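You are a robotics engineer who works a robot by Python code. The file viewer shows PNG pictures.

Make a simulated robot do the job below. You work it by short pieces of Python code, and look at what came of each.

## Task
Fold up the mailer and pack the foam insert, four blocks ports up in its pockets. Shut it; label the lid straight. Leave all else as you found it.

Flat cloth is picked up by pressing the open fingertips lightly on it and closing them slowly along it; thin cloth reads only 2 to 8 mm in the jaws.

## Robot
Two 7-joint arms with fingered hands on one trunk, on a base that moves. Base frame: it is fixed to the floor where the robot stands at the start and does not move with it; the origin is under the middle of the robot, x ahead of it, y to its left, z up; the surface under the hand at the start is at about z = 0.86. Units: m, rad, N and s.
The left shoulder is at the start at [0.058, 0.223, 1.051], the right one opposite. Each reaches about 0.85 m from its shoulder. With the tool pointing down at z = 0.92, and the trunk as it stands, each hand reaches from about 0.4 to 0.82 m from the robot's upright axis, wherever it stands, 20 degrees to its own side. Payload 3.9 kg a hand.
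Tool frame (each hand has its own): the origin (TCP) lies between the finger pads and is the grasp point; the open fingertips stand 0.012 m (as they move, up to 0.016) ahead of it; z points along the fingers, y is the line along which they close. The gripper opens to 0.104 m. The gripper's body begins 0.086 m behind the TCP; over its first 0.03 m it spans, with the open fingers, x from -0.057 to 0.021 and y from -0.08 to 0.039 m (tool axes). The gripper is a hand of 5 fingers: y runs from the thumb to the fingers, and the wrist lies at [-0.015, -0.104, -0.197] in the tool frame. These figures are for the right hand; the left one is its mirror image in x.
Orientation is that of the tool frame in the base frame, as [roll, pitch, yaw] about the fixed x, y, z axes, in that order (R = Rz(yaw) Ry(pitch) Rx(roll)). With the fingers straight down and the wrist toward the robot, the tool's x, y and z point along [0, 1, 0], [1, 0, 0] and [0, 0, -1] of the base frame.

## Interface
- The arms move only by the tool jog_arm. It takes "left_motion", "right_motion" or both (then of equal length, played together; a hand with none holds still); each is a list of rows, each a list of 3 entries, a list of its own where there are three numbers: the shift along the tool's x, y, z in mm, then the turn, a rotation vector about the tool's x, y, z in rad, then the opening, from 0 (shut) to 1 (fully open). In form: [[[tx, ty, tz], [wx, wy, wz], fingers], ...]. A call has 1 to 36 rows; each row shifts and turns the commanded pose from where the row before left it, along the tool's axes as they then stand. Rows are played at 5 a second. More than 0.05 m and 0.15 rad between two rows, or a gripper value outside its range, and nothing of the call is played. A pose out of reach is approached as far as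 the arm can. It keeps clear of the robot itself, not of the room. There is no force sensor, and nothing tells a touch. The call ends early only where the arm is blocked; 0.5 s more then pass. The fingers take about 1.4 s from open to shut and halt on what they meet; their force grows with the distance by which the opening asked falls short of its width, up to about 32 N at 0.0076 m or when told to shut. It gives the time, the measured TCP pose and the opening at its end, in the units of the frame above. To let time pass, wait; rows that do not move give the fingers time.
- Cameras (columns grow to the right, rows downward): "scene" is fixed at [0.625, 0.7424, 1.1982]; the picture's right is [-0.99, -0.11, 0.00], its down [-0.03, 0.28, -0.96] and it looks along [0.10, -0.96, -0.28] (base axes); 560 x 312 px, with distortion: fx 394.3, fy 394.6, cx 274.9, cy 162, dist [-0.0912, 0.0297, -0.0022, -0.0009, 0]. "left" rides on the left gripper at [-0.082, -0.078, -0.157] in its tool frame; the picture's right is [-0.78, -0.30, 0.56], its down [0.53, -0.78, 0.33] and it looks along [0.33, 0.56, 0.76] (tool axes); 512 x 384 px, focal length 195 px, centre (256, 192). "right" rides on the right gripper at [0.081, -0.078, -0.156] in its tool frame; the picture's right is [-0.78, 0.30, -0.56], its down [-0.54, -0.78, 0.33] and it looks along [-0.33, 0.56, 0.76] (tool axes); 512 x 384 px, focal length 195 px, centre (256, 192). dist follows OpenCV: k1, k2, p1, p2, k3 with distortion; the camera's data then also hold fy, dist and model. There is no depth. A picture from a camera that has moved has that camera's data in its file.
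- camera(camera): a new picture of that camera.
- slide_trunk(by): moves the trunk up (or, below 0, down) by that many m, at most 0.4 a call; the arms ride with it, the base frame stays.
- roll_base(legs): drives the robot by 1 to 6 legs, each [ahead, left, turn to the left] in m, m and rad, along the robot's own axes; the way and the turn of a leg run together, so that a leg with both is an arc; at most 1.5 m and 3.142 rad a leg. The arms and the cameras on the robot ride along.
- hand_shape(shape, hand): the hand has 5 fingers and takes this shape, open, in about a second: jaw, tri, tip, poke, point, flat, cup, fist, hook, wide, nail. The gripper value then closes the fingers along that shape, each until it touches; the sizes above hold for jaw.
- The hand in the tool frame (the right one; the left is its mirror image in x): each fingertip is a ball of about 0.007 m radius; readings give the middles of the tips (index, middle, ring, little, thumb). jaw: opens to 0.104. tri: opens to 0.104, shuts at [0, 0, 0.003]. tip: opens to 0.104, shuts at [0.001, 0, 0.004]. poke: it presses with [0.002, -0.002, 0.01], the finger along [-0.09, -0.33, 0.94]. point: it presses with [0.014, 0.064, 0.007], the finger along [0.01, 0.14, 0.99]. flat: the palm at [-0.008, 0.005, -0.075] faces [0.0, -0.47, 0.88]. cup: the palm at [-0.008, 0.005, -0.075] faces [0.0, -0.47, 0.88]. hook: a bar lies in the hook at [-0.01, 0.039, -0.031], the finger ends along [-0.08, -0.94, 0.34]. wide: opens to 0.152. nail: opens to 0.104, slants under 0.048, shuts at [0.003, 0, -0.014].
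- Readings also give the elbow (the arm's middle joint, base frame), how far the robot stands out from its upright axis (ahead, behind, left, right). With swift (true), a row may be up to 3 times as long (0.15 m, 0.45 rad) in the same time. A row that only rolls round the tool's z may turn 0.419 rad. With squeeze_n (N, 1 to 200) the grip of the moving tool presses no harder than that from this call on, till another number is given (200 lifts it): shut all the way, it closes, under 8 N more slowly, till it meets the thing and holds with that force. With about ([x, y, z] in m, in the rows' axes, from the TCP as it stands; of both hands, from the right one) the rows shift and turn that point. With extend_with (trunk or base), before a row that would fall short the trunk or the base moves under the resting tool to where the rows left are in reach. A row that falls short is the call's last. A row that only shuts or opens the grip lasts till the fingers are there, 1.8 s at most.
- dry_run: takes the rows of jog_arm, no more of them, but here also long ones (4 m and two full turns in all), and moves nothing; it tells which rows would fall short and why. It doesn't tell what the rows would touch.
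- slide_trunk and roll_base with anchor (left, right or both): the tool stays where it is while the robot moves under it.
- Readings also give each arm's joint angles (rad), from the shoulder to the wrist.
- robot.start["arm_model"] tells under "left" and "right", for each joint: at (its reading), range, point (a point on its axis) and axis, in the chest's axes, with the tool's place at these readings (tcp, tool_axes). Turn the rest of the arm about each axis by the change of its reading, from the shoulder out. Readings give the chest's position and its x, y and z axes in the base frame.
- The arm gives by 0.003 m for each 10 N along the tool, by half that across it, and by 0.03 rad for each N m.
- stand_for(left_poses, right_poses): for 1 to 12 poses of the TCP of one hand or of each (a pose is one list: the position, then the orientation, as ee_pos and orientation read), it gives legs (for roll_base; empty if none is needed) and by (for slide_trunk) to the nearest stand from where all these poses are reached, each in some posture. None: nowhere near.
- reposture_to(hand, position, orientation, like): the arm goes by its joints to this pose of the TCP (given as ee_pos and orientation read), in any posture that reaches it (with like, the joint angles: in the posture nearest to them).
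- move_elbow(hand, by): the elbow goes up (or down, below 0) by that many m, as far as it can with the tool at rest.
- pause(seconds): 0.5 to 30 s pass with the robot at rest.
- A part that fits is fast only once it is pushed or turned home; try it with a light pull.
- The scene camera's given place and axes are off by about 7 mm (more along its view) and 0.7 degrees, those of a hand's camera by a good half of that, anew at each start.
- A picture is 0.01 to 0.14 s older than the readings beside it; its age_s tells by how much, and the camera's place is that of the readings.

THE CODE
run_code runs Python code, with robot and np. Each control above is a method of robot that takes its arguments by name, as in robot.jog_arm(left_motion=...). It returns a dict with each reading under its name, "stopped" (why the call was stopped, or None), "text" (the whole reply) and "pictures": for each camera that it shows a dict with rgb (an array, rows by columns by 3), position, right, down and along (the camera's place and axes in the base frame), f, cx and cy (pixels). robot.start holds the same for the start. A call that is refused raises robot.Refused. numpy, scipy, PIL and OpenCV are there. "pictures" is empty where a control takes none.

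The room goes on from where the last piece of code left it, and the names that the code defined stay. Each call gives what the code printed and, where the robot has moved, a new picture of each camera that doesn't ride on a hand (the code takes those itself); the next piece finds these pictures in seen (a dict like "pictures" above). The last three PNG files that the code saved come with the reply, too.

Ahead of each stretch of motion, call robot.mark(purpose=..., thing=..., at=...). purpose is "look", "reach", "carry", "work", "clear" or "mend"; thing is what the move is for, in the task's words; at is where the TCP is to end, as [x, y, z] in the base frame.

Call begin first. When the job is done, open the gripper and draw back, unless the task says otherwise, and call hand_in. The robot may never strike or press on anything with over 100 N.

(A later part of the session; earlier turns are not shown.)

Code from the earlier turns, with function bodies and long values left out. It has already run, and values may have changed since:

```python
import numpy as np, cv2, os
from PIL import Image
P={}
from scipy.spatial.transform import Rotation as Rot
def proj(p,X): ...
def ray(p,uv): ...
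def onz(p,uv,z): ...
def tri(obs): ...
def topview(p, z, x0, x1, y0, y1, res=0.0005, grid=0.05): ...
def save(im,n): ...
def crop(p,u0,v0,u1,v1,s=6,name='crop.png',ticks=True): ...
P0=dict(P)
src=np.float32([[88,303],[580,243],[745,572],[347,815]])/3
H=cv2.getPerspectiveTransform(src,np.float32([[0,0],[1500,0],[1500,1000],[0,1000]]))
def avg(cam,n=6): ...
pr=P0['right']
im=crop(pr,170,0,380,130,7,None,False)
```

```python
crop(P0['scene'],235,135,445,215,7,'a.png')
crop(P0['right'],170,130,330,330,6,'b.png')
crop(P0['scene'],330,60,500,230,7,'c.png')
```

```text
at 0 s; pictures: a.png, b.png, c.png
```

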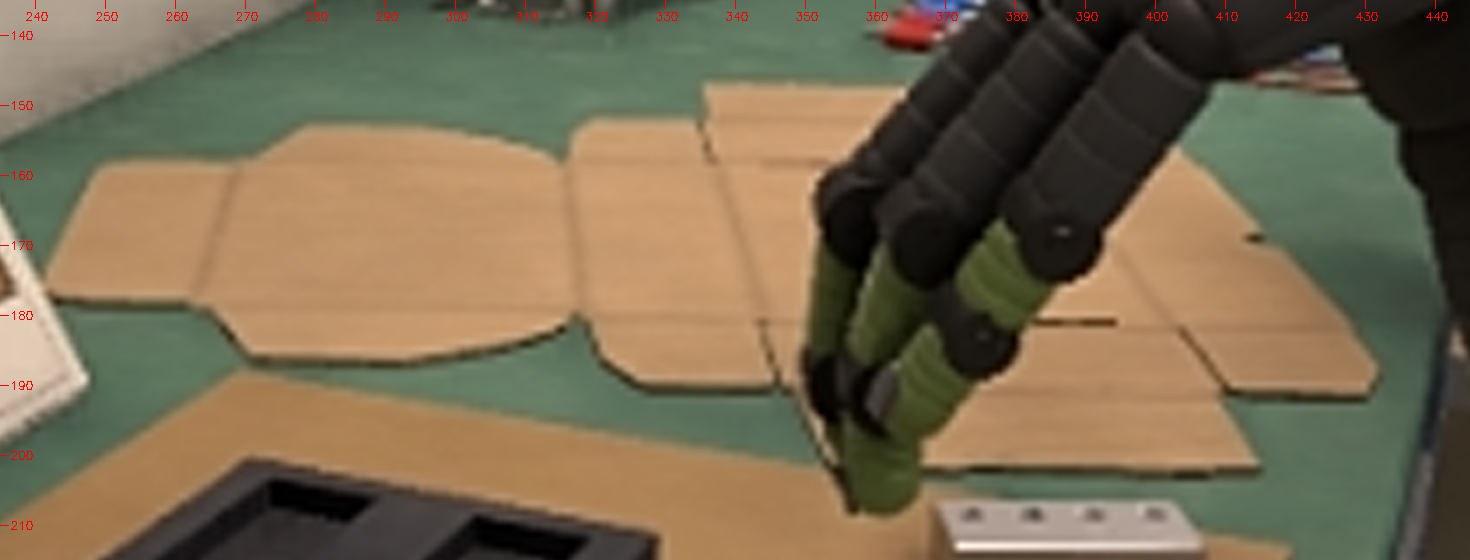

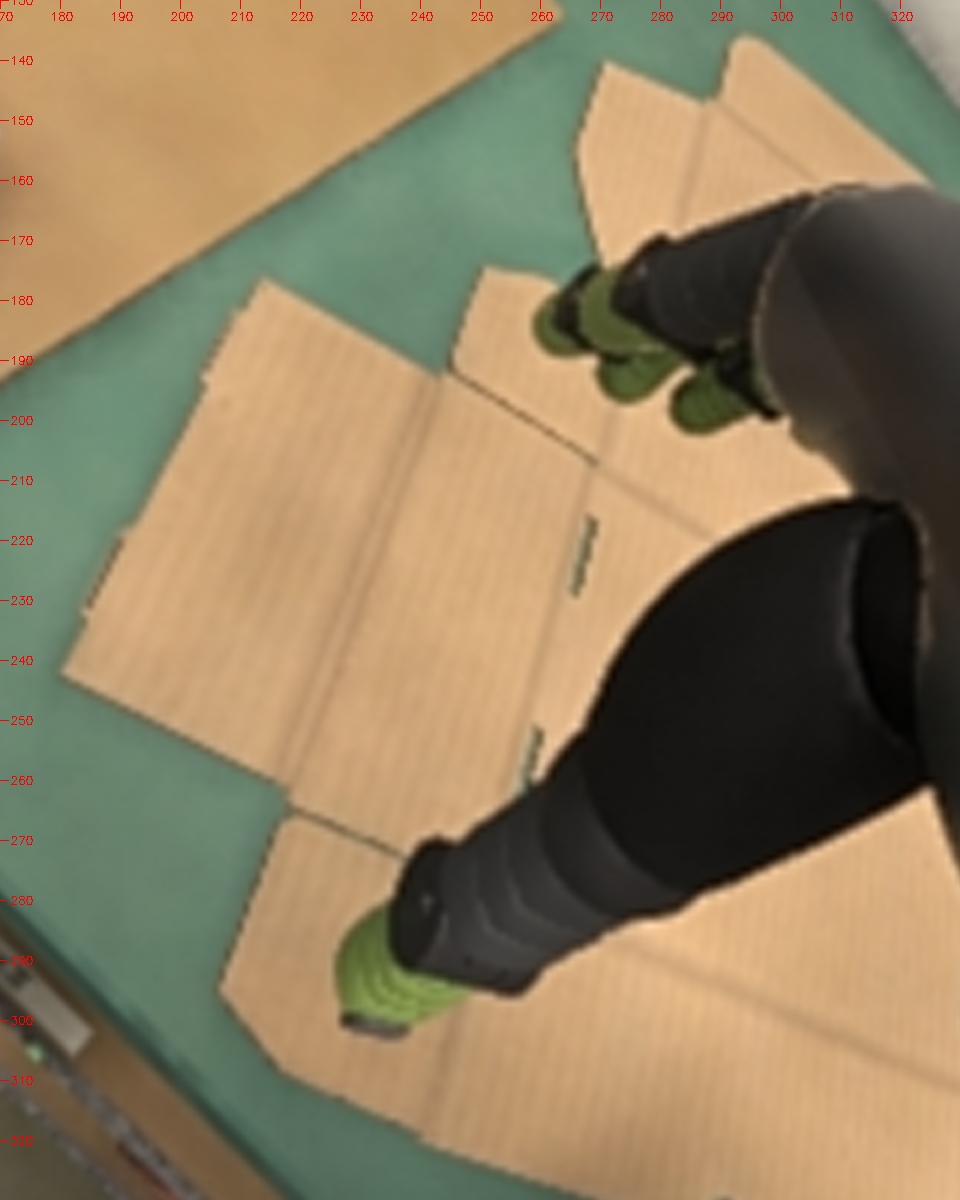

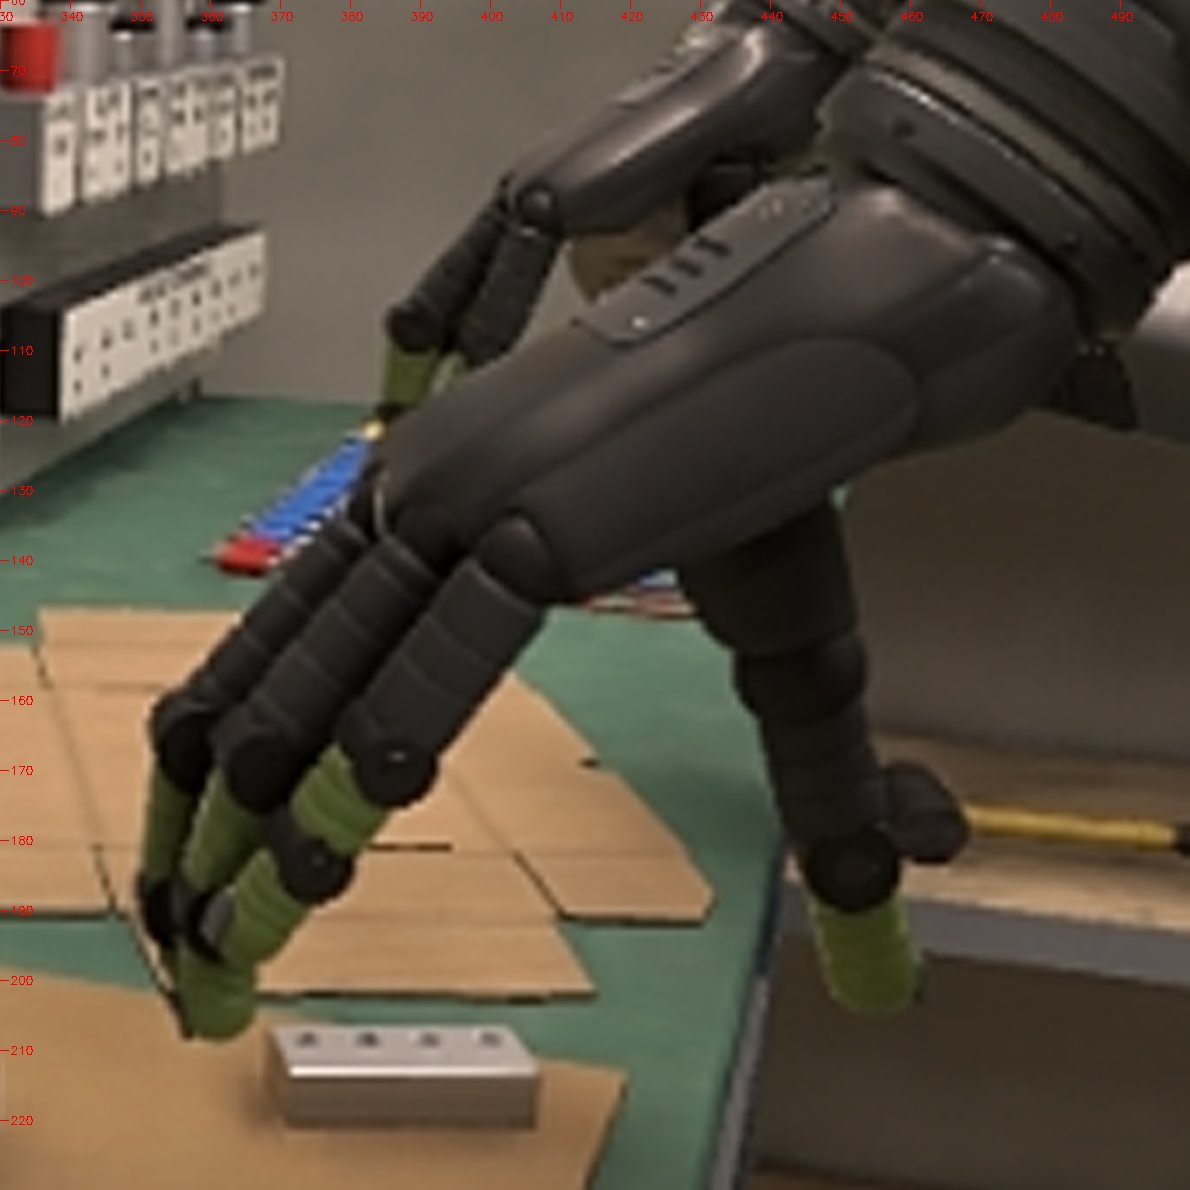

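```python
S,L,R_=P0['scene'],P0['left'],P0['right']
def T3(name,s=None,l=None,r=None):
    obs=[(p,np.array(u)/3-0.33) for p,u in((S,s),(L,l),(R_,r)) if u is not None]
    X,e=tri(obs); print(name,np.round(X,4),e); return X
f1=T3('foam near-right top',s=(987,632),l=(1364,284),r=(522,330))
f2=T3('foam far-right top',s=(813,604),l=(1269,103),r=(662,285))
f3=T3('foam near-left top',s=(856,769),l=(924,432),r=(300,50))
f4=T3('foam far-left top',l=(906,284),r=(493,54))
T3('foam near-left bot',s=(855,802),l=(931,449),r=(302,80))
T3('mat far-right',s=(808,568),r=(792,401))
T3('mat near-right',s=(1259,641),r=(415,641))
T3('inner near',s=(1245,605),r=(543,727))
T3('wing',s=(810,559),r=(815,424))
T3('ear',s=(1298,565),r=(622,886))
T3('blockA hole1',s=(1038,724),l=(1125,490),r=(287,202))
T3('blockA hole4',s=(1119,759),l=(1107,597),r=(145,185))
T3('label c1',s=(523,739),l=(705,337))
T3('label c2',s=(637,678),l=(795,303))
T3('label c3',s=(481,631),l=(810,180))
T3('label c4',s=(371,679),l=(724,224))
print(np.linalg.norm(f1-f2),np.linalg.norm(f1-f3),np.linalg.norm(f3-f4),np.linalg.norm(f2-f4))
for z in (0.2,0.3,0.4):
    print(z,'R',onz(R_,np.array([[180,850],[290,890],[345,950],[355,1030],[0,875]])/3,z)[:,:2].round(3).tolist())
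    print(z,'L',onz(L,np.array([[1536,920],[1440,945],[1370,1000],[1345,1080]])/3,z)[:,:2].round(3).tolist())
```

```text
foam near-right top [ 0.5977 -0.0073  0.883 ] [array([-1.1, -0.7]), array([1.1, 1.6]), array([-0.3, -0.1])]
foam far-right top [ 0.7202 -0.0544  0.8804] [array([-0.1, -1. ]), array([-1.3,  2.5]), array([0.5, 0.3])]
foam near-left top [0.6727 0.1752 0.8794] [array([-2. , -2.3]), array([0.3, 2.5]), array([0.1, 0.5])]
foam far-left top [0.7924 0.1281 0.8828] [array([-0.2, -0.4]), array([-0.3,  0.3])]
foam near-left bot [0.6737 0.1769 0.8601] [array([-2.4, -2.3]), array([0.6, 2.2]), array([-0.5,  0.4])]
mat far-right [ 0.7411 -0.1914  0.8565] [array([-0.2, -0.3]), array([-0.3,  0.3])]
mat near-right [ 0.4045 -0.0616  0.8614] [array([-3. , -1.1]), array([-4.3,  3. ])]
inner near [ 0.3963 -0.137   0.8594] [array([-2.4, -1. ]), array([-3.1,  2.7])]
wing [ 0.7426 -0.2218  0.853 ] [array([-0. , -0.1]), array([-0.1,  0.1])]
ear [ 0.3401 -0.2076  0.8695] [array([-3.3, -1.1]), array([-4.3,  4.7])]
blockA hole1 [0.5731 0.1138 0.8791] [array([-2.7, -1.8]), array([0.9, 2. ]), array([-1.7,  0.5])]
blockA hole4 [0.5321 0.149  0.8776] [array([-3.7, -1.8]), array([0.9, 2.1]), array([-3. ,  0.7])]
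label c1 [0.8224 0.2609 0.9326] [array([-1.1, -1.8]), array([0.7, 1.4])]
label c2 [0.7836 0.1941 0.9336] [array([-0.4, -0.7]), array([0.3, 0.7])]
label c3 [0.89   0.1399 0.9306] [array([-0., -0.]), array([0., 0.])]
label c4 [0.9244 0.2089 0.9323] [array([-0.6, -1.2]), array([0.4, 0.9])]
0.13134883738245537 0.1973686615896512 0.12865678095693378 0.1962985278475654
0.2 R [[0.256, 0.045], [0.253, -0.077], [0.215, -0.169], [0.147, -0.227], [0.189, 0.159]]
0.2 L [[0.269, -0.041], [0.27, 0.04], [0.243, 0.126], [0.188, 0.191]]
0.3 R [[0.263, 0.032], [0.261, -0.078], [0.226, -0.16], [0.165, -0.213], [0.203, 0.134]]
0.3 L [[0.286, -0.019], [0.287, 0.054], [0.263, 0.131], [0.213, 0.19]]
0.4 R [[0.27, 0.018], [0.268, -0.079], [0.238, -0.152], [0.183, -0.199], [0.217, 0.109]]
0.4 L [[0.303, 0.003], [0.304, 0.068], [0.283, 0.136], [0.239, 0.188]]
at 0 s; pictures: none, as the robot has not moved
```

```python
from scipy.optimize import least_squares
from scipy.spatial.transform import Slerp
AM=robot.start['arm_model']
ST=dict(robot.start)
def Rz(a): return Rot.from_euler('z',a,degrees=True).as_matrix()
def Ry(a): return Rot.from_euler('y',a,degrees=True).as_matrix()
def Rx(a): return Rot.from_euler('x',a,degrees=True).as_matrix()
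RD=np.array([[0,1,0],[1,0,0],[0,0,-1.]])
def ori(yaw=0,pitch=0,roll=0):
    # yaw about z; pitch>0: fingers lean forward (thumb lowest); roll about the hand's forward axis
    return Rz(yaw)@Rx(roll)@Ry(-pitch)@RD
def rpy(R): return Rot.from_matrix(R).as_euler('xyz').tolist()
def meas(h,st=None):
    st=st or ST
    return np.array(st[h+'_ee_pos']),Rot.from_euler('xyz',st[h+'_orientation']).as_matrix()
def chest(st=None):
    st=st or ST
    return np.array(st['chest position']),np.array(st['chest axes']).T
def fk(h,q,ch):
    m=AM[h]; R=np.eye(3); t=np.zeros(3); pts=[]
    for i in range(7):
        a=np.array(m['axis'][i]); a=a/np.linalg.norm(a); p=np.array(m['point'][i])
        pts.append(R@p+t)
        Ri=Rot.from_rotvec(a*(q[i]-m['at'][i])).as_matrix()
        t=R@(p-Ri@p)+t; R=R@Ri
    cp,cR=ch
    return cp+cR@(R@np.array(m['tcp'])+t), cR@R@np.array(m['tool_axes']).T, np.array([cp+cR@p for p in pts])
def ik(h,p,R,ch,q0,w=0.003):
    rg=np.array(AM[h]['range']); lo,hi=rg[:,0]+0.02,rg[:,1]-0.02
    q0=np.clip(q0,lo+1e-3,hi-1e-3)
    def f(q):
        a,b,_=fk(h,q,ch)
        return np.r_[a-p,0.2*Rot.from_matrix(b@R.T).as_rotvec(),w*(q-q0)]
    s=least_squares(f,q0,bounds=(lo,hi))
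    e=f(s.x); return s.x,np.linalg.norm(e[:3]),np.linalg.norm(e[3:6])/0.2
for h in('left','right'):
    p,R,pts=fk(h,ST[h+'_joint angles'],chest()); print(h,p,meas(h)[0],pts[3],ST[h+'_elbow'])
BC=np.array([0.479,-0.393,0.86]); BY=2.3
def B(u,v,z=0): return BC+Rz(BY)@np.array([u,v,z])
def pose(p,R): return list(map(float,p))+rpy(R)
tests={
 'front':([pose(B(0.02,0.06,0.01),ori(-35))],[pose(B(-0.125,-0.02,0.01),ori(BY+15,25)),pose(B(-0.03,-0.02,0.06),ori(BY+15,0))]),
 'sides':([pose(B(0,0.245,0.01),ori(-75,25)),pose(B(0,0.09,0.05),ori(-75,0))],[pose(B(0,-0.245,0.01),ori(80,25)),pose(B(0,-0.09,0.05),ori(80,0))]),
 'wing':([pose(B(0,0.06,0.01),ori(-35))],[pose(B(0.2,-0.15,0.01),ori(60,25))]),
 'tuck':([pose(B(0,0.12,0.01),ori(-35))],[pose(B(0.34,0,0.01),ori(0,-15))]),
}
for k,(l,r) in tests.items():
    o=robot.stand_for(left_poses=l,right_poses=r); print(k,o['text'] if isinstance(o,dict) and 'text' in o else o)
```

```text
left [0.51442593 0.25649719 1.02273337] [0.5169 0.2561 1.0216] [0.3012035  0.43441599 0.98855849] [0.3018, 0.4362, 0.9893]
right [ 0.4014341  -0.16658369  1.03264863] [ 0.4039 -0.1669  1.0327] [ 0.29368892 -0.4473612   1.08490454] [0.2967, -0.4474, 1.0853]
front legs: [[0.0, -0.075, 0.0], [0.0, 0.0, -0.262]]
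by: 0.0
sides legs: [[0.0, -0.3, 0.0]]
by: 0.0
wing legs: [[0.0, -0.3, 0.0], [0.0, 0.0, 0.262]]
by: -0.1
tuck legs: [[0.075, -0.075, 0.0], [0.0, 0.0, 0.262]]
by: 0.0
at 0 s; pictures: scene
```

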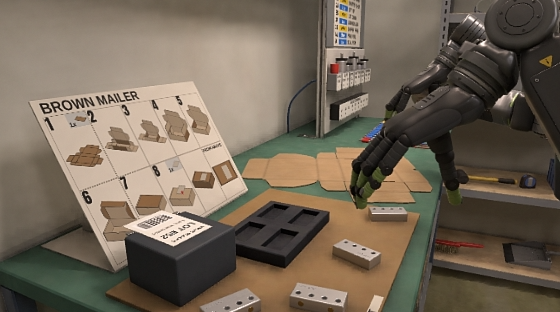

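```python
for n,uv in dict(table_end=(1100,352),table_end2=(1160,354),post=(955,412),post2=(1075,350),red=(1090,425),blue=(1150,372),wire=(1270,445),wire2=(1295,450),wall=(700,470),wall2=(865,400),edge=(1320,580),edge2=(1250,900)).items():
    print(n,onz(S,np.array(uv)/3,0.86)[0].round(3))
print('wire R',onz(R_,np.array([[1150,1110],[1150,1150],[1178,1150]])/3,0.862).round(3))
print('shelf foot',onz(S,np.array([[1290,795],[1680,860]])/3,0.1).round(3), onz(S,np.array([[1290,795],[1680,860]])/3,0.2).round(3))
def chest_at(x,y,hd,dz=0):
    cp,cR=chest(robot.start)
    return np.array([x,y,dz])+Rz(hd)@cp, Rz(hd)@cR
def test(h,p,R,ch,q0=None):
    q0=np.array(q0 if q0 is not None else [1.2,0.6,-0.5,1.7,0.9,-1.5,0.7])
    q,ep,er=ik(h,p,R,ch,q0); pts=fk(h,q,ch)[2]
    return f'{h} err {ep*1000:.0f}mm {er:.2f} q {np.round(q,2)} elbow {pts[3].round(2)} wrist {pts[5].round(2)}'
for dz in (0,0.1):
  ch=chest_at(-0.06,-0.41,0,dz); print('dz',dz)
  for k,(l,r) in tests.items():
    for h,ps in(('left',l),('right',r)):
        for ps_ in ps: print(k,test(h,np.array(ps_[:3]),Rot.from_euler('xyz',ps_[3:]).as_matrix(),ch))
```

```text
table_end [ 0.37  -1.295  0.86 ]
table_end2 [ 0.269 -1.288  0.86 ]
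post [ 0.617 -0.791  0.86 ]
post2 [ 0.411 -1.31   0.86 ]
red [ 0.447 -0.734  0.86 ]
blue [ 0.313 -1.116  0.86 ]
wire [ 0.243 -0.653  0.86 ]
wire2 [ 0.219 -0.631  0.86 ]
wall [ 0.891 -0.471  0.86 ]
wall2 [ 0.741 -0.854  0.86 ]
edge [ 0.317 -0.189  0.86 ]
edge2 [0.476 0.255 0.86 ]
wire R [[ 0.345 -0.706  0.862]
 [ 0.321 -0.703  0.862]
 [ 0.327 -0.744  0.862]]
shelf foot [[-0.002 -1.159  0.1  ]
 [-0.596 -0.99   0.1  ]] [[ 0.055 -0.986  0.2  ]
 [-0.485 -0.832  0.2  ]]
dz 0
front left err 0mm 0.00 q [ 1.21  0.46 -0.78  1.78  0.92 -1.53  0.32] elbow [ 0.26 -0.05  0.91] wrist [ 0.42 -0.26  1.07]
front right err 0mm 0.00 q [ 0.95  0.37 -1.09  2.47  0.04 -1.78  0.98] elbow [ 0.22 -0.73  0.84] wrist [ 0.19 -0.49  1.  ]
front right err 0mm 0.00 q [ 1.35  0.25 -0.89  1.89  0.73 -1.84  0.84] elbow [ 0.3  -0.7   0.94] wrist [ 0.35 -0.46  1.12]
sides left err 0mm 0.00 q [ 0.83  0.59  0.03  1.49  1.61 -1.71 -0.96] elbow [ 0.18 -0.    0.85] wrist [0.44 0.03 1.  ]
sides left err 0mm 0.00 q [ 1.25  0.45 -0.58  1.59  1.36 -1.69 -0.45] elbow [ 0.27 -0.05  0.92] wrist [ 0.46 -0.2   1.11]
sides right err 0mm 0.00 q [ 0.93  0.53 -0.08  1.38  1.6  -1.72 -1.01] elbow [ 0.21 -0.8   0.86] wrist [ 0.47 -0.82  1.  ]
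sides right err 0mm 0.00 q [ 1.28  0.36 -0.61  1.51  1.35 -1.7  -0.52] elbow [ 0.28 -0.74  0.93] wrist [ 0.48 -0.59  1.11]
wing left err 0mm 0.00 q [ 1.19  0.49 -0.78  1.86  0.92 -1.55  0.37] elbow [ 0.26 -0.05  0.91] wrist [ 0.4  -0.26  1.07]
wing right err 0mm 0.00 q [ 1.4   0.19 -0.29  0.57  1.3  -1.23 -1.12] elbow [ 0.31 -0.69  0.96] wrist [ 0.61 -0.7   1.  ]
tuck left err 0mm 0.00 q [ 1.13  0.63 -0.69  1.9   1.01 -1.53  0.27] elbow [ 0.23 -0.    0.91] wrist [ 0.4  -0.2   1.07]
tuck right err 93mm 0.41 q [ 1.69 -0.25 -0.83  0.13  0.63 -0.84  0.44] elbow [ 0.31 -0.54  1.05] wrist [ 0.6  -0.45  1.05]
dz 0.1
front left err 0mm 0.00 q [ 1.03  0.49 -0.85  1.74  0.8  -1.32  0.29] elbow [ 0.23 -0.04  0.97] wrist [ 0.42 -0.26  1.07]
front right err 0mm 0.00 q [ 0.64  0.45 -1.14  2.34 -0.24 -1.45  0.97] elbow [ 0.14 -0.76  0.89] wrist [ 0.19 -0.49  1.  ]
front right err 0mm 0.00 q [ 1.13  0.3  -0.97  1.9   0.55 -1.67  0.83] elbow [ 0.26 -0.71  0.98] wrist [ 0.35 -0.46  1.12]
sides left err 0mm 0.00 q [ 0.68  0.55  0.01  1.39  1.57 -1.61 -1.19] elbow [ 0.15 -0.01  0.92] wrist [0.44 0.03 1.  ]
sides left err 0mm 0.00 q [ 1.06  0.49 -0.65  1.6   1.29 -1.51 -0.56] elbow [ 0.24 -0.04  0.98] wrist [ 0.46 -0.2   1.11]
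sides right err 0mm 0.00 q [ 0.79  0.5  -0.09  1.28  1.56 -1.62 -1.24] elbow [ 0.18 -0.79  0.93] wrist [ 0.47 -0.82  1.  ]
sides right err 0mm 0.00 q [ 1.11  0.4  -0.68  1.51  1.29 -1.53 -0.63] elbow [ 0.25 -0.75  0.98] wrist [ 0.48 -0.59  1.11]
wing left err 0mm 0.00 q [ 1.    0.52 -0.86  1.83  0.78 -1.34  0.33] elbow [ 0.22 -0.04  0.96] wrist [ 0.4  -0.26  1.07]
wing right err 1mm 0.01 q [ 1.38  0.13 -0.2   0.27  1.3  -1.12 -1.44] elbow [ 0.31 -0.67  1.05] wrist [ 0.61 -0.7   1.01]
tuck left err 0mm 0.00 q [ 0.94  0.66 -0.77  1.86  0.88 -1.31  0.23] elbow [0.2  0.   0.97] wrist [ 0.4  -0.2   1.07]
tuck right err 102mm 0.41 q [ 1.55 -0.25 -0.79  0.13  0.52 -0.72  0.47] elbow [ 0.31 -0.54  1.11] wrist [ 0.59 -0.45  1.06]
at 0 s; pictures: none, as the robot has not moved
```

```python
LOG=[]
def upd(r,show=False):
    global ST
    ST=dict(ST); ST.update({k:v for k,v in r.items() if k not in('pictures',)})
    if r.get('stopped'): print('STOPPED:',r['stopped'])
    if show: print(r['text'])
    return r
SHOTS=[]
def snap(cams=('left','right','scene'),n=3):
    out={}
    for c in cams:
        rs=[robot.camera(camera=c) for _ in range(n)]
        p=dict(rs[-1]['pictures'][c]); p['rgb']=np.mean([q['pictures'][c]['rgb'].astype(float) for q in rs],0).round().astype(np.uint8)
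        p['cam']=c; p['st']=dict(ST); out[c]=p
    SHOTS.append(out); return out
def big(p,name,s=3): 
    im=Image.fromarray(p['rgb']); im.resize((int(im.width*s),int(im.height*s)),Image.LANCZOS).save(name)
for c in P0: P0[c]['cam']=c; P0[c]['st']=dict(robot.start)
SHOTS.append(P0)
robot.mark(purpose='reach',thing='mailer',at=[0.43,-0.14,1.14])
upd(robot.slide_trunk(by=0.12),True)
upd(robot.roll_base(legs=[[-0.085,-0.39,0.0]]),True)
P=snap()
big(P['left'],'l.png');big(P['right'],'r.png');big(P['scene'],'s.png')
```

```text
time: 2.1
left_ee_pos: [0.517, 0.2573, 1.1415]
left_orientation: [3.141, -0.001, 1.573]
left_opening: 0.1038
left_shape: jaw
left_fingertips: [[-0.0065, 0.0578, 0.0036], [0.0105, 0.0585, 0.0039], [0.0281, 0.06, 0.0006], [0.0428, 0.0569, -0.019], [0.0004, -0.0584, 0.0021]]
left_joint angles: [1.264, 0.644, -0.492, 1.792, 0.864, -1.969, 0.572]
left_elbow: [0.2776, 0.4114, 1.1077]
right_ee_pos: [0.4055, -0.1665, 1.1514]
right_orientation: [3.141, -0.001, 1.571]
right_opening: 0.1037
right_shape: jaw
right_fingertips: [[0.0056, 0.0579, 0.0028], [-0.0104, 0.0595, 0.0033], [-0.028, 0.0598, 0.0001], [-0.0435, 0.057, -0.0188], [0.0004, -0.0591, 0.0016]]
right_joint angles: [1.55, 0.733, -0.848, 2.178, 1.243, -2.007, 1.183]
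right_elbow: [0.2754, -0.4295, 1.1808]
trunk travel left (down, up): [-0.295, 0.096]
robot x, y, heading: [-0.0011, 0.0005, 0.0]
stands out: [0.594, 0.37, 0.492, 0.508]
chest position: [-0.0164, -0.0001, 1.1811]
chest axes: [[0.9993, 0.0, -0.0368], [0.0, 1.0, -0.0001], [0.0368, 0.0001, 0.9993]]
time: 5.2
left_ee_pos: [0.4321, -0.1457, 1.142]
left_orientation: [3.141, -0.001, 1.567]
left_opening: 0.1038
left_shape: jaw
left_fingertips: [[-0.0065, 0.0578, 0.0036], [0.0105, 0.0585, 0.0039], [0.0281, 0.06, 0.0006], [0.0428, 0.0569, -0.019], [0.0004, -0.0584, 0.0021]]
left_joint angles: [1.264, 0.644, -0.49, 1.792, 0.866, -1.97, 0.574]
left_elbow: [0.1939, 0.0094, 1.1052]
right_ee_pos: [0.3175, -0.569, 1.1526]
right_orientation: [3.141, -0.001, 1.569]
right_opening: 0.1037
right_shape: jaw
right_fingertips: [[0.0056, 0.0579, 0.0028], [-0.0104, 0.0595, 0.0033], [-0.028, 0.0598, 0.0001], [-0.0435, 0.057, -0.0188], [0.0004, -0.0591, 0.0016]]
right_joint angles: [1.552, 0.733, -0.846, 2.178, 1.246, -2.009, 1.183]
right_elbow: [0.1874, -0.8344, 1.179]
trunk travel left (down, up): [-0.295, 0.096]
robot x, y, heading: [-0.0871, -0.4015, -0.003]
stands out: [0.593, 0.37, 0.491, 0.508]
chest position: [-0.1044, -0.4027, 1.1801]
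chest axes: [[0.9993, -0.0025, -0.0363], [0.0025, 1.0, 0.0002], [0.0363, -0.0003, 0.9993]]
at 5 s; pictures: scene, l.png, r.png, s.png
```

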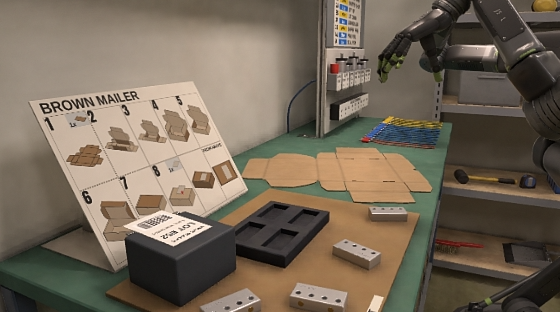

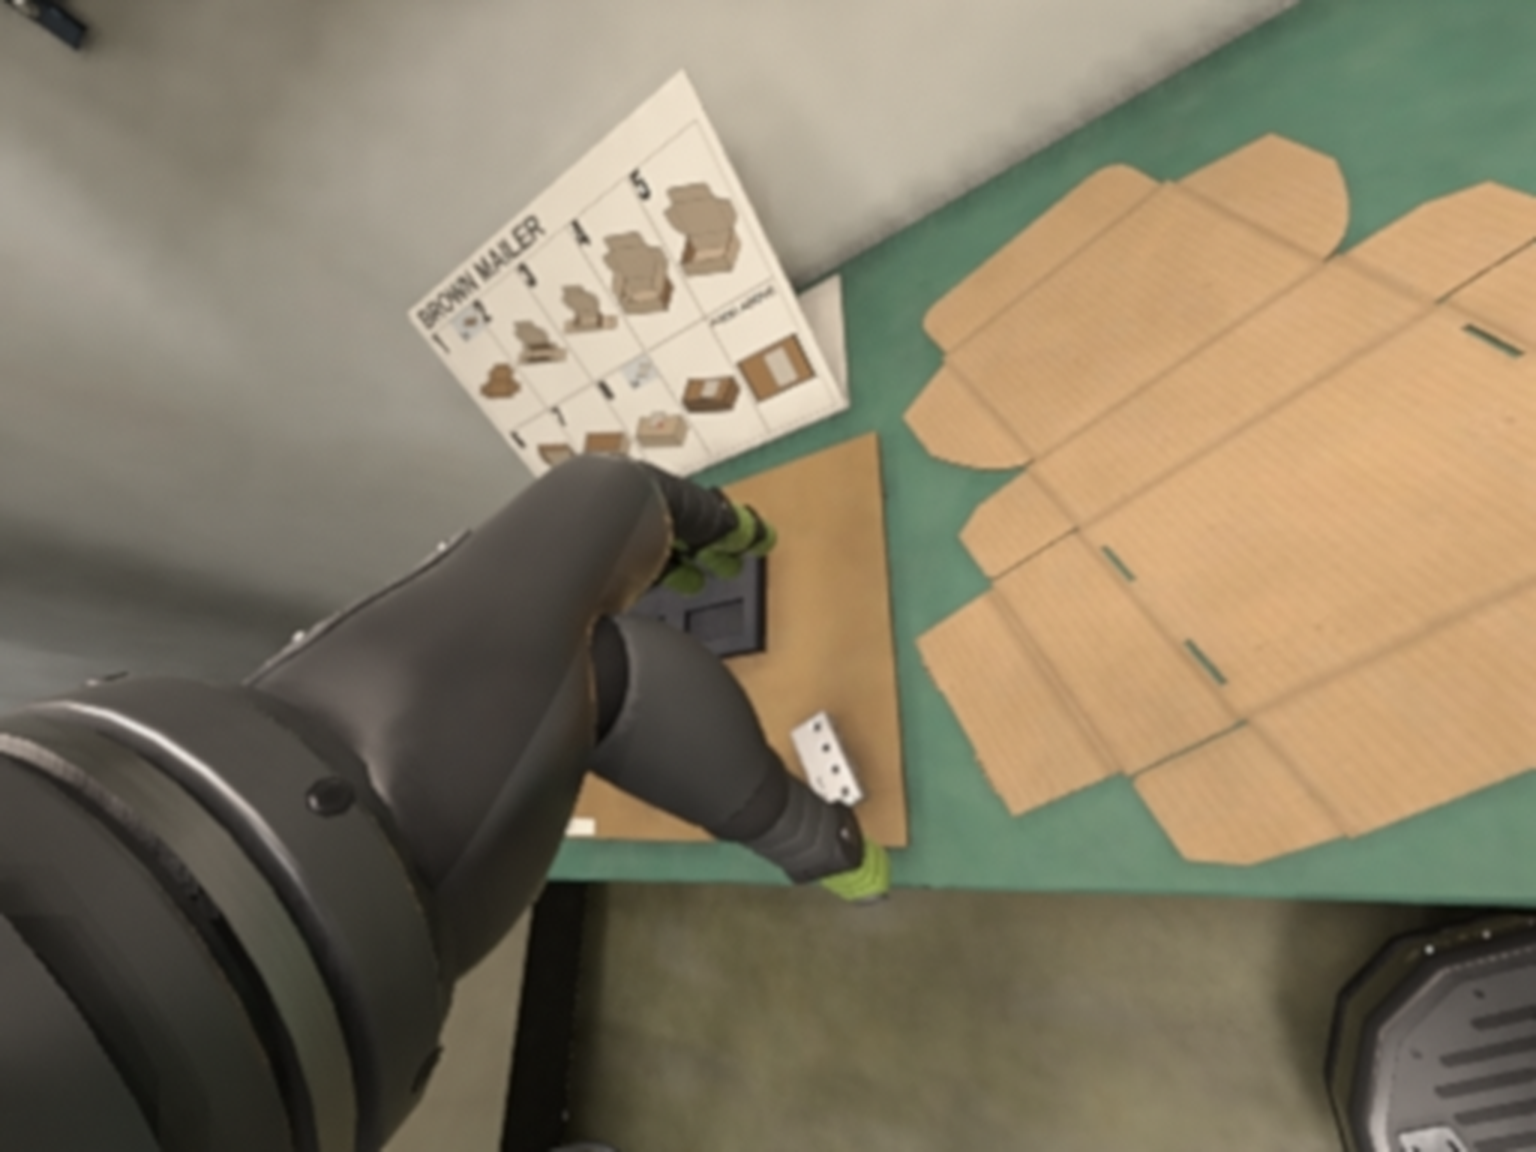

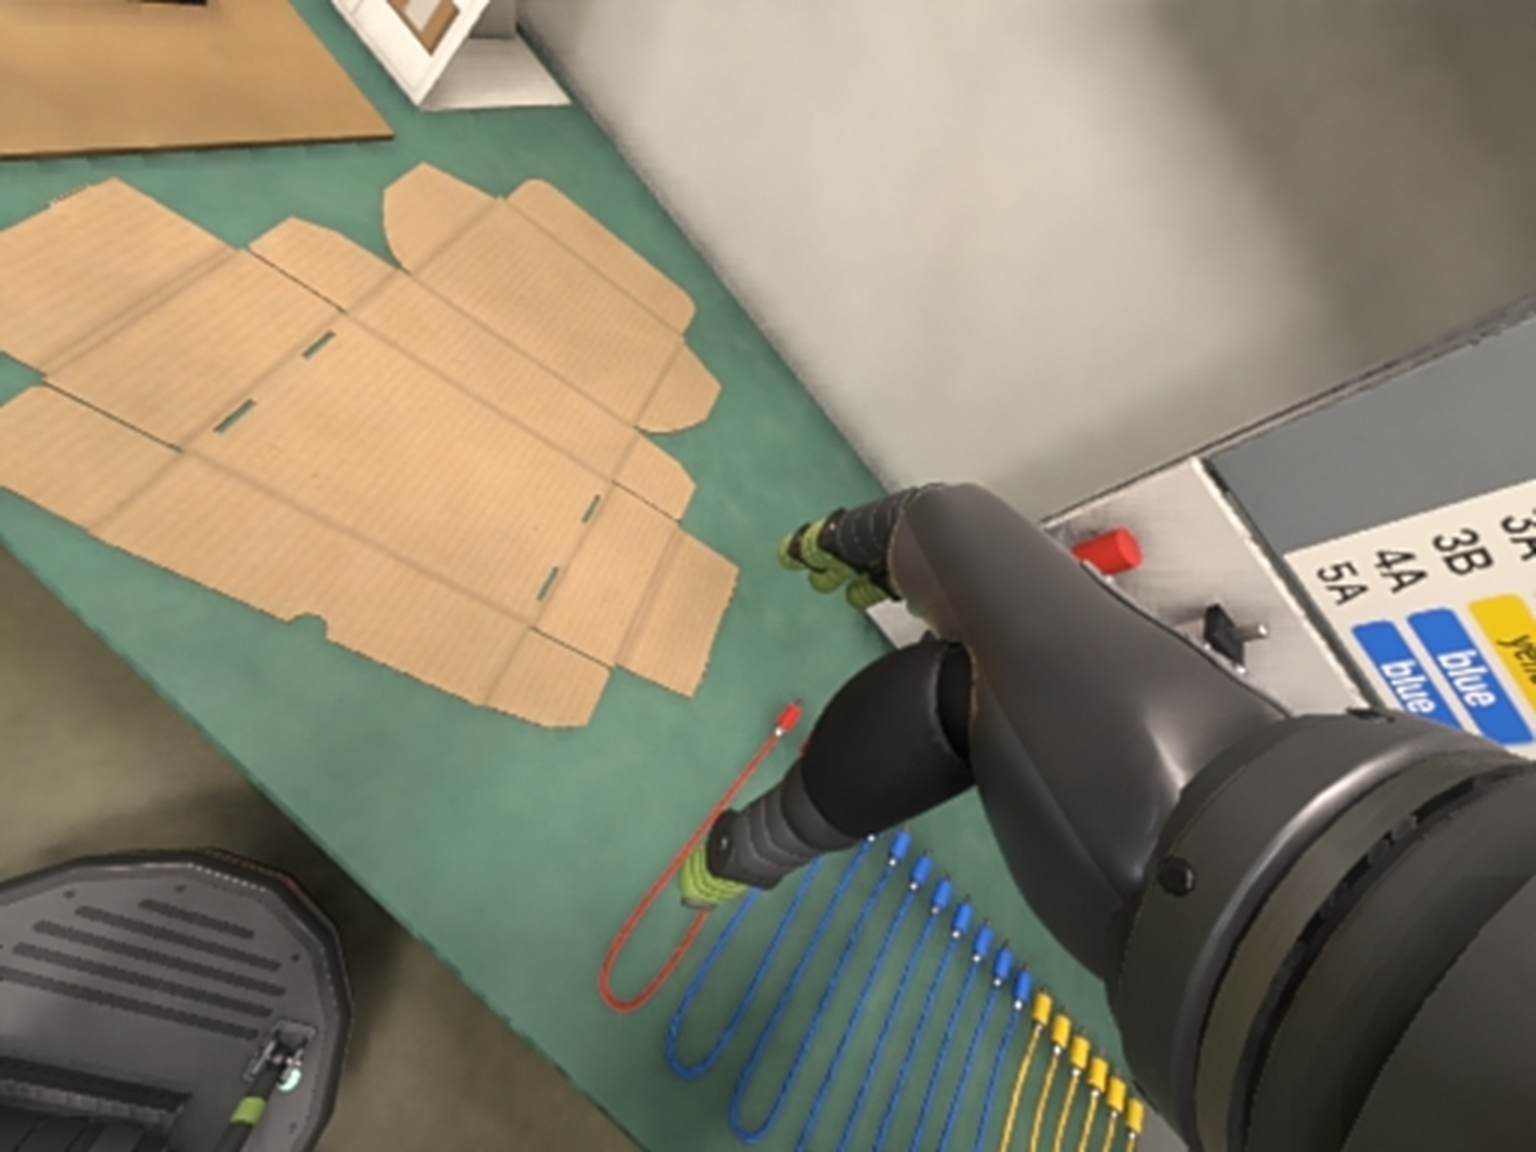

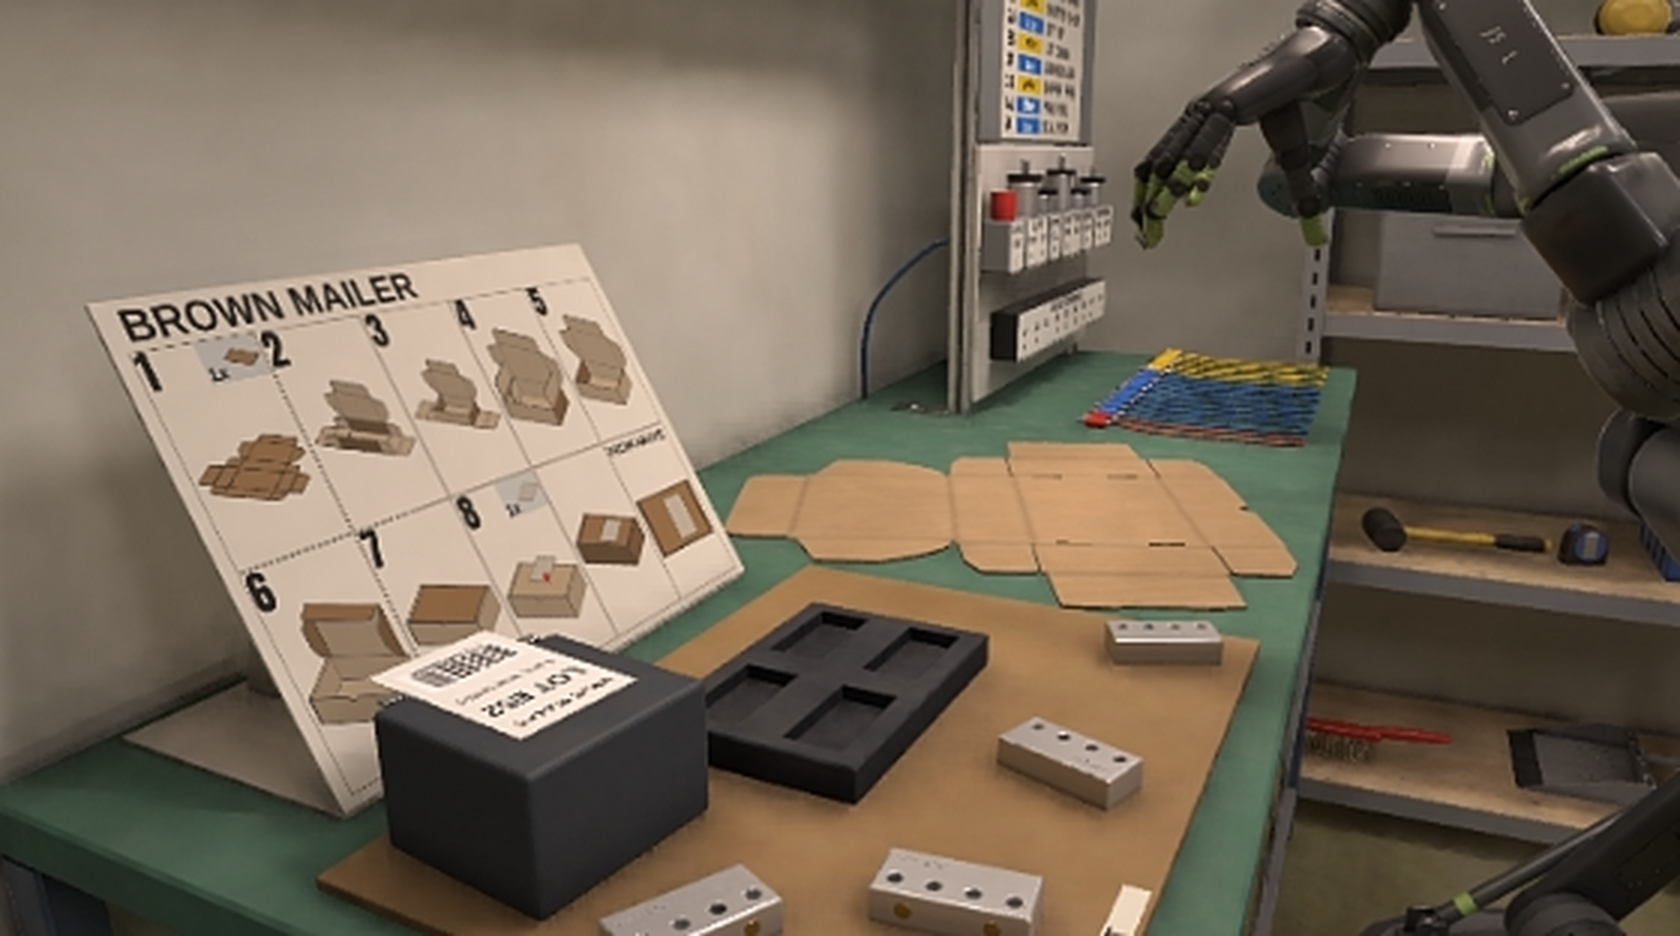

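```python
P1=P
IM={'S':P1['scene'],'L0':P0['left'],'R0':P0['right'],'L1':P1['left'],'R1':P1['right']}
OBS={}
def add(im,d,s=3):
    for k,uv in d.items(): OBS.setdefault(k,{})[im]=(np.array(uv,float)+0.5)/s-0.5
add('L1',dict(b_lidFL=(946,356),b_lidFR=(1168,182),b_wingL=(904,417),b_wingR=(1272,134),b_lidNL=(1029,462),b_lidNR=(1328,258),b_BL=(1077,529),b_BR=(1439,301),b_FL=(1245,722),
 b_earBLo=(991,577),b_earBLc=(960,537),b_inLF=(917,641),b_inLN=(1016,815),b_sLF=(1119,563.5),b_sLN=(1205.5,662),b_sRF=(1493,340),b_earFLc=(1186,859),b_fwL=(1350,837),matFR=(877,432),matNR=(907,846),
 shTL=(408,313),shTR=(682,69),shBR=(849,406),B1=(818,727),B2=(827,748),B3=(836,770),B4=(845,793)))
add('R1',dict(b_lidFL=(500,198),b_lidFR=(684,338),b_wingL=(424,163),b_wingR=(721,388),b_lidNL=(408,273),b_lidNR=(637,429),b_BL=(346,312),b_BR=(614,482),b_FL=(182,450),b_FR=(530,627),
 b_earBLo=(248,248),b_earBLc=(292,217),b_earBRo=(679,520),b_earBRc=(695,486),b_inLF=(115,178),b_inRF=(738,569),b_inRN=(693,696),b_sLF=(319.5,344.5),b_sLN=(235.5,416.5),b_sRF=(591.5,507.5),b_sRN=(548,584),
 b_earFRc=(589,724),b_fwR=(482,708),b_fwL=(90,531),matFR=(393,135),shBR=(418,107)))
add('R0',dict(b_lidFL=(865,441),b_wingL=(815,424),b_BL=(808,622),b_earBLo=(735,575),b_earBLc=(754,525),b_inLF=(642,531),b_inLN=(543,727),b_sLF=(803,668.5),b_FR=(998,941),b_sRN=(997,887),b_earFLc=(622,886),b_fwL=(722,961),b_fwR=(993,1050),b_earFRc=(1056,1043),
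 matFR=(792,401),matNR=(415,641),shTR=(1101,86),shBR=(797,358),B1=(487,458),B2=(470,482),B3=(452,508),B4=(433,535),
 fNR=(522,330),fFR=(662,285),fNL=(300,50),fFL=(493,54),A1=(287,202),A2=(244,196),A3=(196,190),A4=(145,185)))
add('S',dict(b_inLF=(1060,604),b_inLN=(1245,605),b_inRF=(1008,443),b_inRN=(1128,444),b_wingL=(810,559),b_earFLc=(1298,565),shTL=(88,303),shTR=(580,243),shBR=(745,572),b_sLF=(1063,542),b_sLN=(1166,544),b_sRF=(1044,476),b_sRN=(1122,477),b_FL=(1214,546),
 B1=(1122,626),B2=(1150,626),B3=(1176,626),B4=(1203,626),matFR=(808,568),matNR=(1259,641),fNR=(987,632),fFR=(813,604),fNL=(856,769),A1=(1038,724),A2=(1063,736),A3=(1091,748),A4=(1119,759),
 lab1=(523,739),lab2=(637,678),lab3=(481,631),lab4=(371,679),C1=(894,878),C2=(934,886),C3=(974,894),C4=(1016,902)))
add('L0',dict(fNR=(1364,284),fFR=(1269,103),fNL=(924,432),fFL=(906,284),A1=(1125,490),A2=(1119,525),A3=(1113,560),A4=(1107,597),lab1=(705,337),lab2=(795,303),lab3=(810,180),lab4=(724,224),C1=(817,549),C2=(821,575),C3=(824,601),C4=(828,628)))
CAL={c:np.zeros(6) for c in('left','right','scene')}
def corr(p,c=None,extra=None):
    if 'raw' in p: p=p['raw']
    c=CAL[p['cam']] if c is None else c
    if extra is not None: c=c+extra
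    M=np.stack([p['right'],p['down'],p['along']],1); U,_,Vt=np.linalg.svd(M); M=U@Vt
    q=dict(p); q['raw']=p; q['position']=p['position']+M@c[:3]; M2=M@Rot.from_rotvec(c[3:]).as_matrix()
    q['right'],q['down'],q['along']=M2.T
    return q
def BA():
    names=[k for k in OBS if len(OBS[k])>=2 or k.startswith('b_')]
    ims=[i for i in IM if IM[i]['cam']!='scene']
    X0=[]
    for k in names:
        o=[(IM[i],uv) for i,uv in OBS[k].items()]
        X0.append(tri(o)[0] if len(o)>1 else onz(o[0][0],o[0][1],0.862)[0])
    cams=['left','right','scene']
    isb=np.array([k.startswith('b_') for k in names])
    per={i:([j for j,k in enumerate(names) if i in OBS[k]],np.array([OBS[k][i] for k in names if i in OBS[k]])) for i in IM}
    def unpack(x): return x[:18].reshape(3,6),x[18:18+6*len(ims)].reshape(-1,6),x[18+6*len(ims)],x[19+6*len(ims):].reshape(-1,3)
    def f(x,det=False):
        c,e,zb,X=unpack(x); r=[]; D={}
        for i in IM:
            q=corr(IM[i],c[cams.index(IM[i]['cam'])],e[ims.index(i)] if i in ims else None)
            d=proj(q,X[per[i][0]])-per[i][1]; D[i]=d; r.append(d.ravel()/0.4)
        if det: return D
        r.append((c[:2]/np.r_[[0.003]*3,[0.005]*3]).ravel()); r.append(c[2]/np.r_[0.005,0.005,0.01,[0.009]*3])
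        r.append((e/np.r_[[0.0008]*3,[0.0015]*3]).ravel()); r.append((X[isb,2]-zb)/0.0003)
        return np.concatenate(r)
    s=least_squares(f,np.r_[np.zeros(18+6*len(ims)),0.862,np.ravel(X0)],loss='soft_l1',x_scale=0.002)
    c,e,zb,X=unpack(s.x); cov=np.linalg.inv(s.jac.T@s.jac); sd=np.sqrt(np.diag(cov))
    for j,k in enumerate(cams): CAL[k]=c[j]; print(k,np.round(c[j]*1000,1),'sd',np.round(sd[6*j:6*j+6]*1000,1))
    print('zb',zb,sd[18+6*len(ims)]); print(np.round(e*1000,1))
    print({i:round(float(np.sqrt((d**2).mean())),2) for i,d in f(s.x,True).items()})
    return dict(zip(names,X))
PT=BA()
c0=np.mean([PT[k] for k in('b_BL','b_BR','b_FL','b_FR')],0)
d=sum(PT[a]-PT[b] for a,b in(('b_BL','b_BR'),('b_FL','b_FR'),('b_inLF','b_inRF'),('b_inLN','b_inRN'),('b_wingL','b_wingR'))); BY=np.degrees(np.arctan2(-d[0],d[1]))
print(c0,BY)
for k,X in PT.items(): print(k,np.round(X,4),np.round(Rz(BY).T@(X-c0)*1000,1) if k[:2]=='b_' else '')
```

```text
left [-0.  -0.6  1.4 -0.  -5.6 -6.6] sd [2.4 2.3 2.7 2.8 3.3 3.2]
right [-0.1  1.1 -5.   3.7  4.   7.4] sd [2.3 2.3 3.  2.7 2.6 2.3]
scene [-3.3  1.7 27.6  6.   1.3 11. ] sd [3.2 2.9 4.3 2.  2.9 2.9]
zb 0.8581520191772066 0.0028027861159956057
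[[-0.2  0.2 -0.5  0.4  0.2  0.2]
 [-0.1  0.   0.3  0.1  0.6  0.3]
 [ 0.2 -0.3  0.7 -0.4 -0.6 -0.6]
 [ 0.1  0.  -0.6  0.2 -0.3  0.1]]
{'S': 0.64, 'L0': 0.4, 'R0': 0.32, 'L1': 0.24, 'R1': 0.2}
[ 0.48137432 -0.39677758  0.85813779] 1.9564716298218534
b_lidFL [ 0.7717 -0.2798  0.8581] [294.2 107.    0. ]
b_lidFR [ 0.7799 -0.4924  0.8581] [ 295.1 -105.8    0. ]
b_wingL [ 0.7434 -0.2214  0.8582] [2.679e+02 1.663e+02 1.000e-01]
b_wingR [ 0.754  -0.554   0.8581] [ 267.1 -166.5   -0. ]
b_lidNL [ 0.6258 -0.2809  0.8581] [148.3 110.9  -0. ]
b_lidNR [ 0.6331 -0.5023  0.8581] [ 148.  -110.6   -0. ]
b_BL [ 0.5558 -0.277   0.8581] [ 78.5 117.1  -0. ]
b_BR [ 0.5641 -0.5114  0.8582] [  78.8 -117.4    0. ]
b_FL [ 0.3988 -0.2829  0.8581] [-78.7 116.7  -0. ]
b_earBLo [ 0.5555 -0.2078  0.8581] [ 80.5 186.3  -0. ]
b_earBLc [ 0.6023 -0.2053  0.8582] [127.4 187.2   0. ]
b_inLF [ 0.5424 -0.1341  0.8581] [ 70.  260.4  -0. ]
b_inLN [ 0.4019 -0.1393  0.8582] [-70.7 260.1   0. ]
b_sLF [ 0.5184 -0.2839  0.8582] [ 40.8 111.6   0. ]
b_sLN [ 0.4367 -0.2866  0.8581] [-40.8 111.7  -0. ]
b_sRF [ 0.5266 -0.5076  0.8582] [  41.4 -112.3    0. ]
b_earFLc [ 0.3471 -0.2146  0.8583] [-128.   186.6    0.2]
b_fwL [ 0.3324 -0.287   0.8582] [-145.1  114.8    0. ]
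matFR [ 0.743  -0.1926  0.8618] 
matNR [ 0.4109 -0.0622  0.862 ] 
shTL [1.0788 0.1556 1.1219] 
shTR [ 0.9308 -0.2319  1.1225] 
shBR [ 0.7948 -0.1819  0.8612] 
B1 [ 0.511  -0.0371  0.8813] 
B2 [ 0.4925 -0.0382  0.8814] 
B3 [ 0.4744 -0.0394  0.8812] 
B4 [ 0.4562 -0.0404  0.8814] 
b_FR [ 0.4068 -0.5158  0.8582] [ -78.6 -116.4    0. ]
b_earBRo [ 0.5691 -0.5801  0.8582] [  81.4 -186.2    0. ]
b_earBRc [ 0.6151 -0.5788  0.8582] [ 127.5 -186.5    0. ]
b_inRF [ 0.5595 -0.6545  0.8581] [  69.3 -260.2    0. ]
b_inRN [ 0.4207 -0.66    0.8582] [ -69.6 -261.     0. ]
b_sRN [ 0.4443 -0.5105  0.8582] [ -41.  -112.4    0. ]
b_earFRc [ 0.3605 -0.59    0.8582] [-127.4 -189.     0. ]
b_fwR [ 0.3394 -0.5172  0.8582] [-146.  -115.5    0. ]
fNR [ 0.6026 -0.0053  0.8857] 
fFR [ 0.7227 -0.0531  0.8849] 
fNL [0.6744 0.1761 0.8855] 
fFL [0.7948 0.13   0.887 ] 
A1 [0.5775 0.1149 0.883 ] 
A2 [0.5643 0.1266 0.8823] 
A3 [0.5506 0.1383 0.8821] 
A4 [0.5368 0.1496 0.8817] 
lab1 [0.8164 0.2617 0.9408] 
lab2 [0.7808 0.1959 0.9408] 
lab3 [0.8822 0.1436 0.9397] 
lab4 [0.9134 0.2111 0.942 ] 
C1 [0.6503 0.2674 0.8829] 
C2 [0.6325 0.2719 0.8827] 
C3 [0.6153 0.2767 0.8829] 
C4 [0.5977 0.281  0.8829]
at 5 s; pictures: none, as the robot has not moved
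```

```python
BC=c0.copy()
def planeview(p,O,ea,eb,a0,a1,b0,b1,res=0.0005,grid=0.02):
    # image up=+a, image left=+b
    As=np.arange(a1,a0,-res); Bs=np.arange(b1,b0,-res)
    Bb,Aa=np.meshgrid(Bs,As)
    X=O+Aa.reshape(-1,1)*ea+Bb.reshape(-1,1)*eb
    uv=np.nan_to_num(proj(p,X),nan=-100).astype(np.float32).reshape(Aa.shape+(2,))
    im=cv2.remap(p['rgb'],uv[...,0],uv[...,1],cv2.INTER_CUBIC).copy()
    if grid:
        ov=im.copy()
        for x in np.arange(np.ceil(a0/grid)*grid,a1,grid):
            r=int(round((a1-x)/res)); cv2.line(ov,(0,r),(im.shape[1],r),(0,255,255),1)
        for y in np.arange(np.ceil(b0/grid)*grid,b1,grid):
            c=int(round((b1-y)/res)); cv2.line(ov,(c,0),(c,im.shape[0]),(0,255,255),1)
        im=cv2.addWeighted(im,0.8,ov,0.2,0)
        for x in np.arange(np.ceil(a0/grid)*grid,a1,grid): cv2.putText(im,f'{x*1000:.0f}',(2,int(round((a1-x)/res))+4),0,0.4,(255,0,0),1)
        for y in np.arange(np.ceil(b0/grid)*grid,b1,grid): cv2.putText(im,f'{y*1000:.0f}',(int(round((b1-y)/res))-12,12),0,0.4,(255,0,0),1)
    return im
def boxview(p,z=0,a0=-0.18,a1=0.38,b0=-0.3,b1=0.3,res=0.0005,grid=0.02):
    R=Rz(BY); return planeview(corr(p),BC+[0,0,z],R[:,0],R[:,1],a0,a1,b0,b1,res,grid)
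save(boxview(P1['left'],0,-0.16,0.37,-0.2,0.28,0.0004),'a.png')
robot.mark(purpose='reach',thing='mailer front wall',at=B(-0.13,-0.03,0.02).tolist())
upd(robot.hand_shape(shape='nail',hand='right'),True)
P=snap(('right',)); big(P['right'],'r.png')
```

```text
time: 6.1
left_ee_pos: [0.4322, -0.1452, 1.1417]
left_orientation: [3.141, -0.001, 1.567]
left_opening: 0.1038
left_shape: jaw
left_fingertips: [[-0.0065, 0.0578, 0.0036], [0.0105, 0.0585, 0.0039], [0.0281, 0.06, 0.0006], [0.0428, 0.0569, -0.019], [0.0004, -0.0584, 0.0021]]
left_joint angles: [1.264, 0.644, -0.49, 1.792, 0.866, -1.97, 0.572]
left_elbow: [0.1939, 0.0094, 1.1052]
right_ee_pos: [0.3192, -0.5676, 1.152]
right_orientation: [3.141, -0.001, 1.567]
right_opening: 0.0976
right_shape: nail
right_fingertips: [[0.0009, 0.0586, 0.0019], [-0.0084, -0.0045, -0.0452], [-0.0248, -0.0072, -0.0495], [-0.037, -0.0086, -0.056], [0.0004, -0.0591, 0.0016]]
right_joint angles: [1.552, 0.733, -0.846, 2.178, 1.246, -2.009, 1.185]
right_elbow: [0.1874, -0.8344, 1.179]
trunk travel left (down, up): [-0.295, 0.096]
robot x, y, heading: [-0.0871, -0.4015, -0.003]
stands out: [0.593, 0.37, 0.492, 0.508]
chest position: [-0.1042, -0.4022, 1.1801]
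chest axes: [[0.9993, -0.0024, -0.0364], [0.0024, 1.0, -0.0002], [0.0364, 0.0001, 0.9993]]
at 6 s; pictures: scene, a.png, r.png
```

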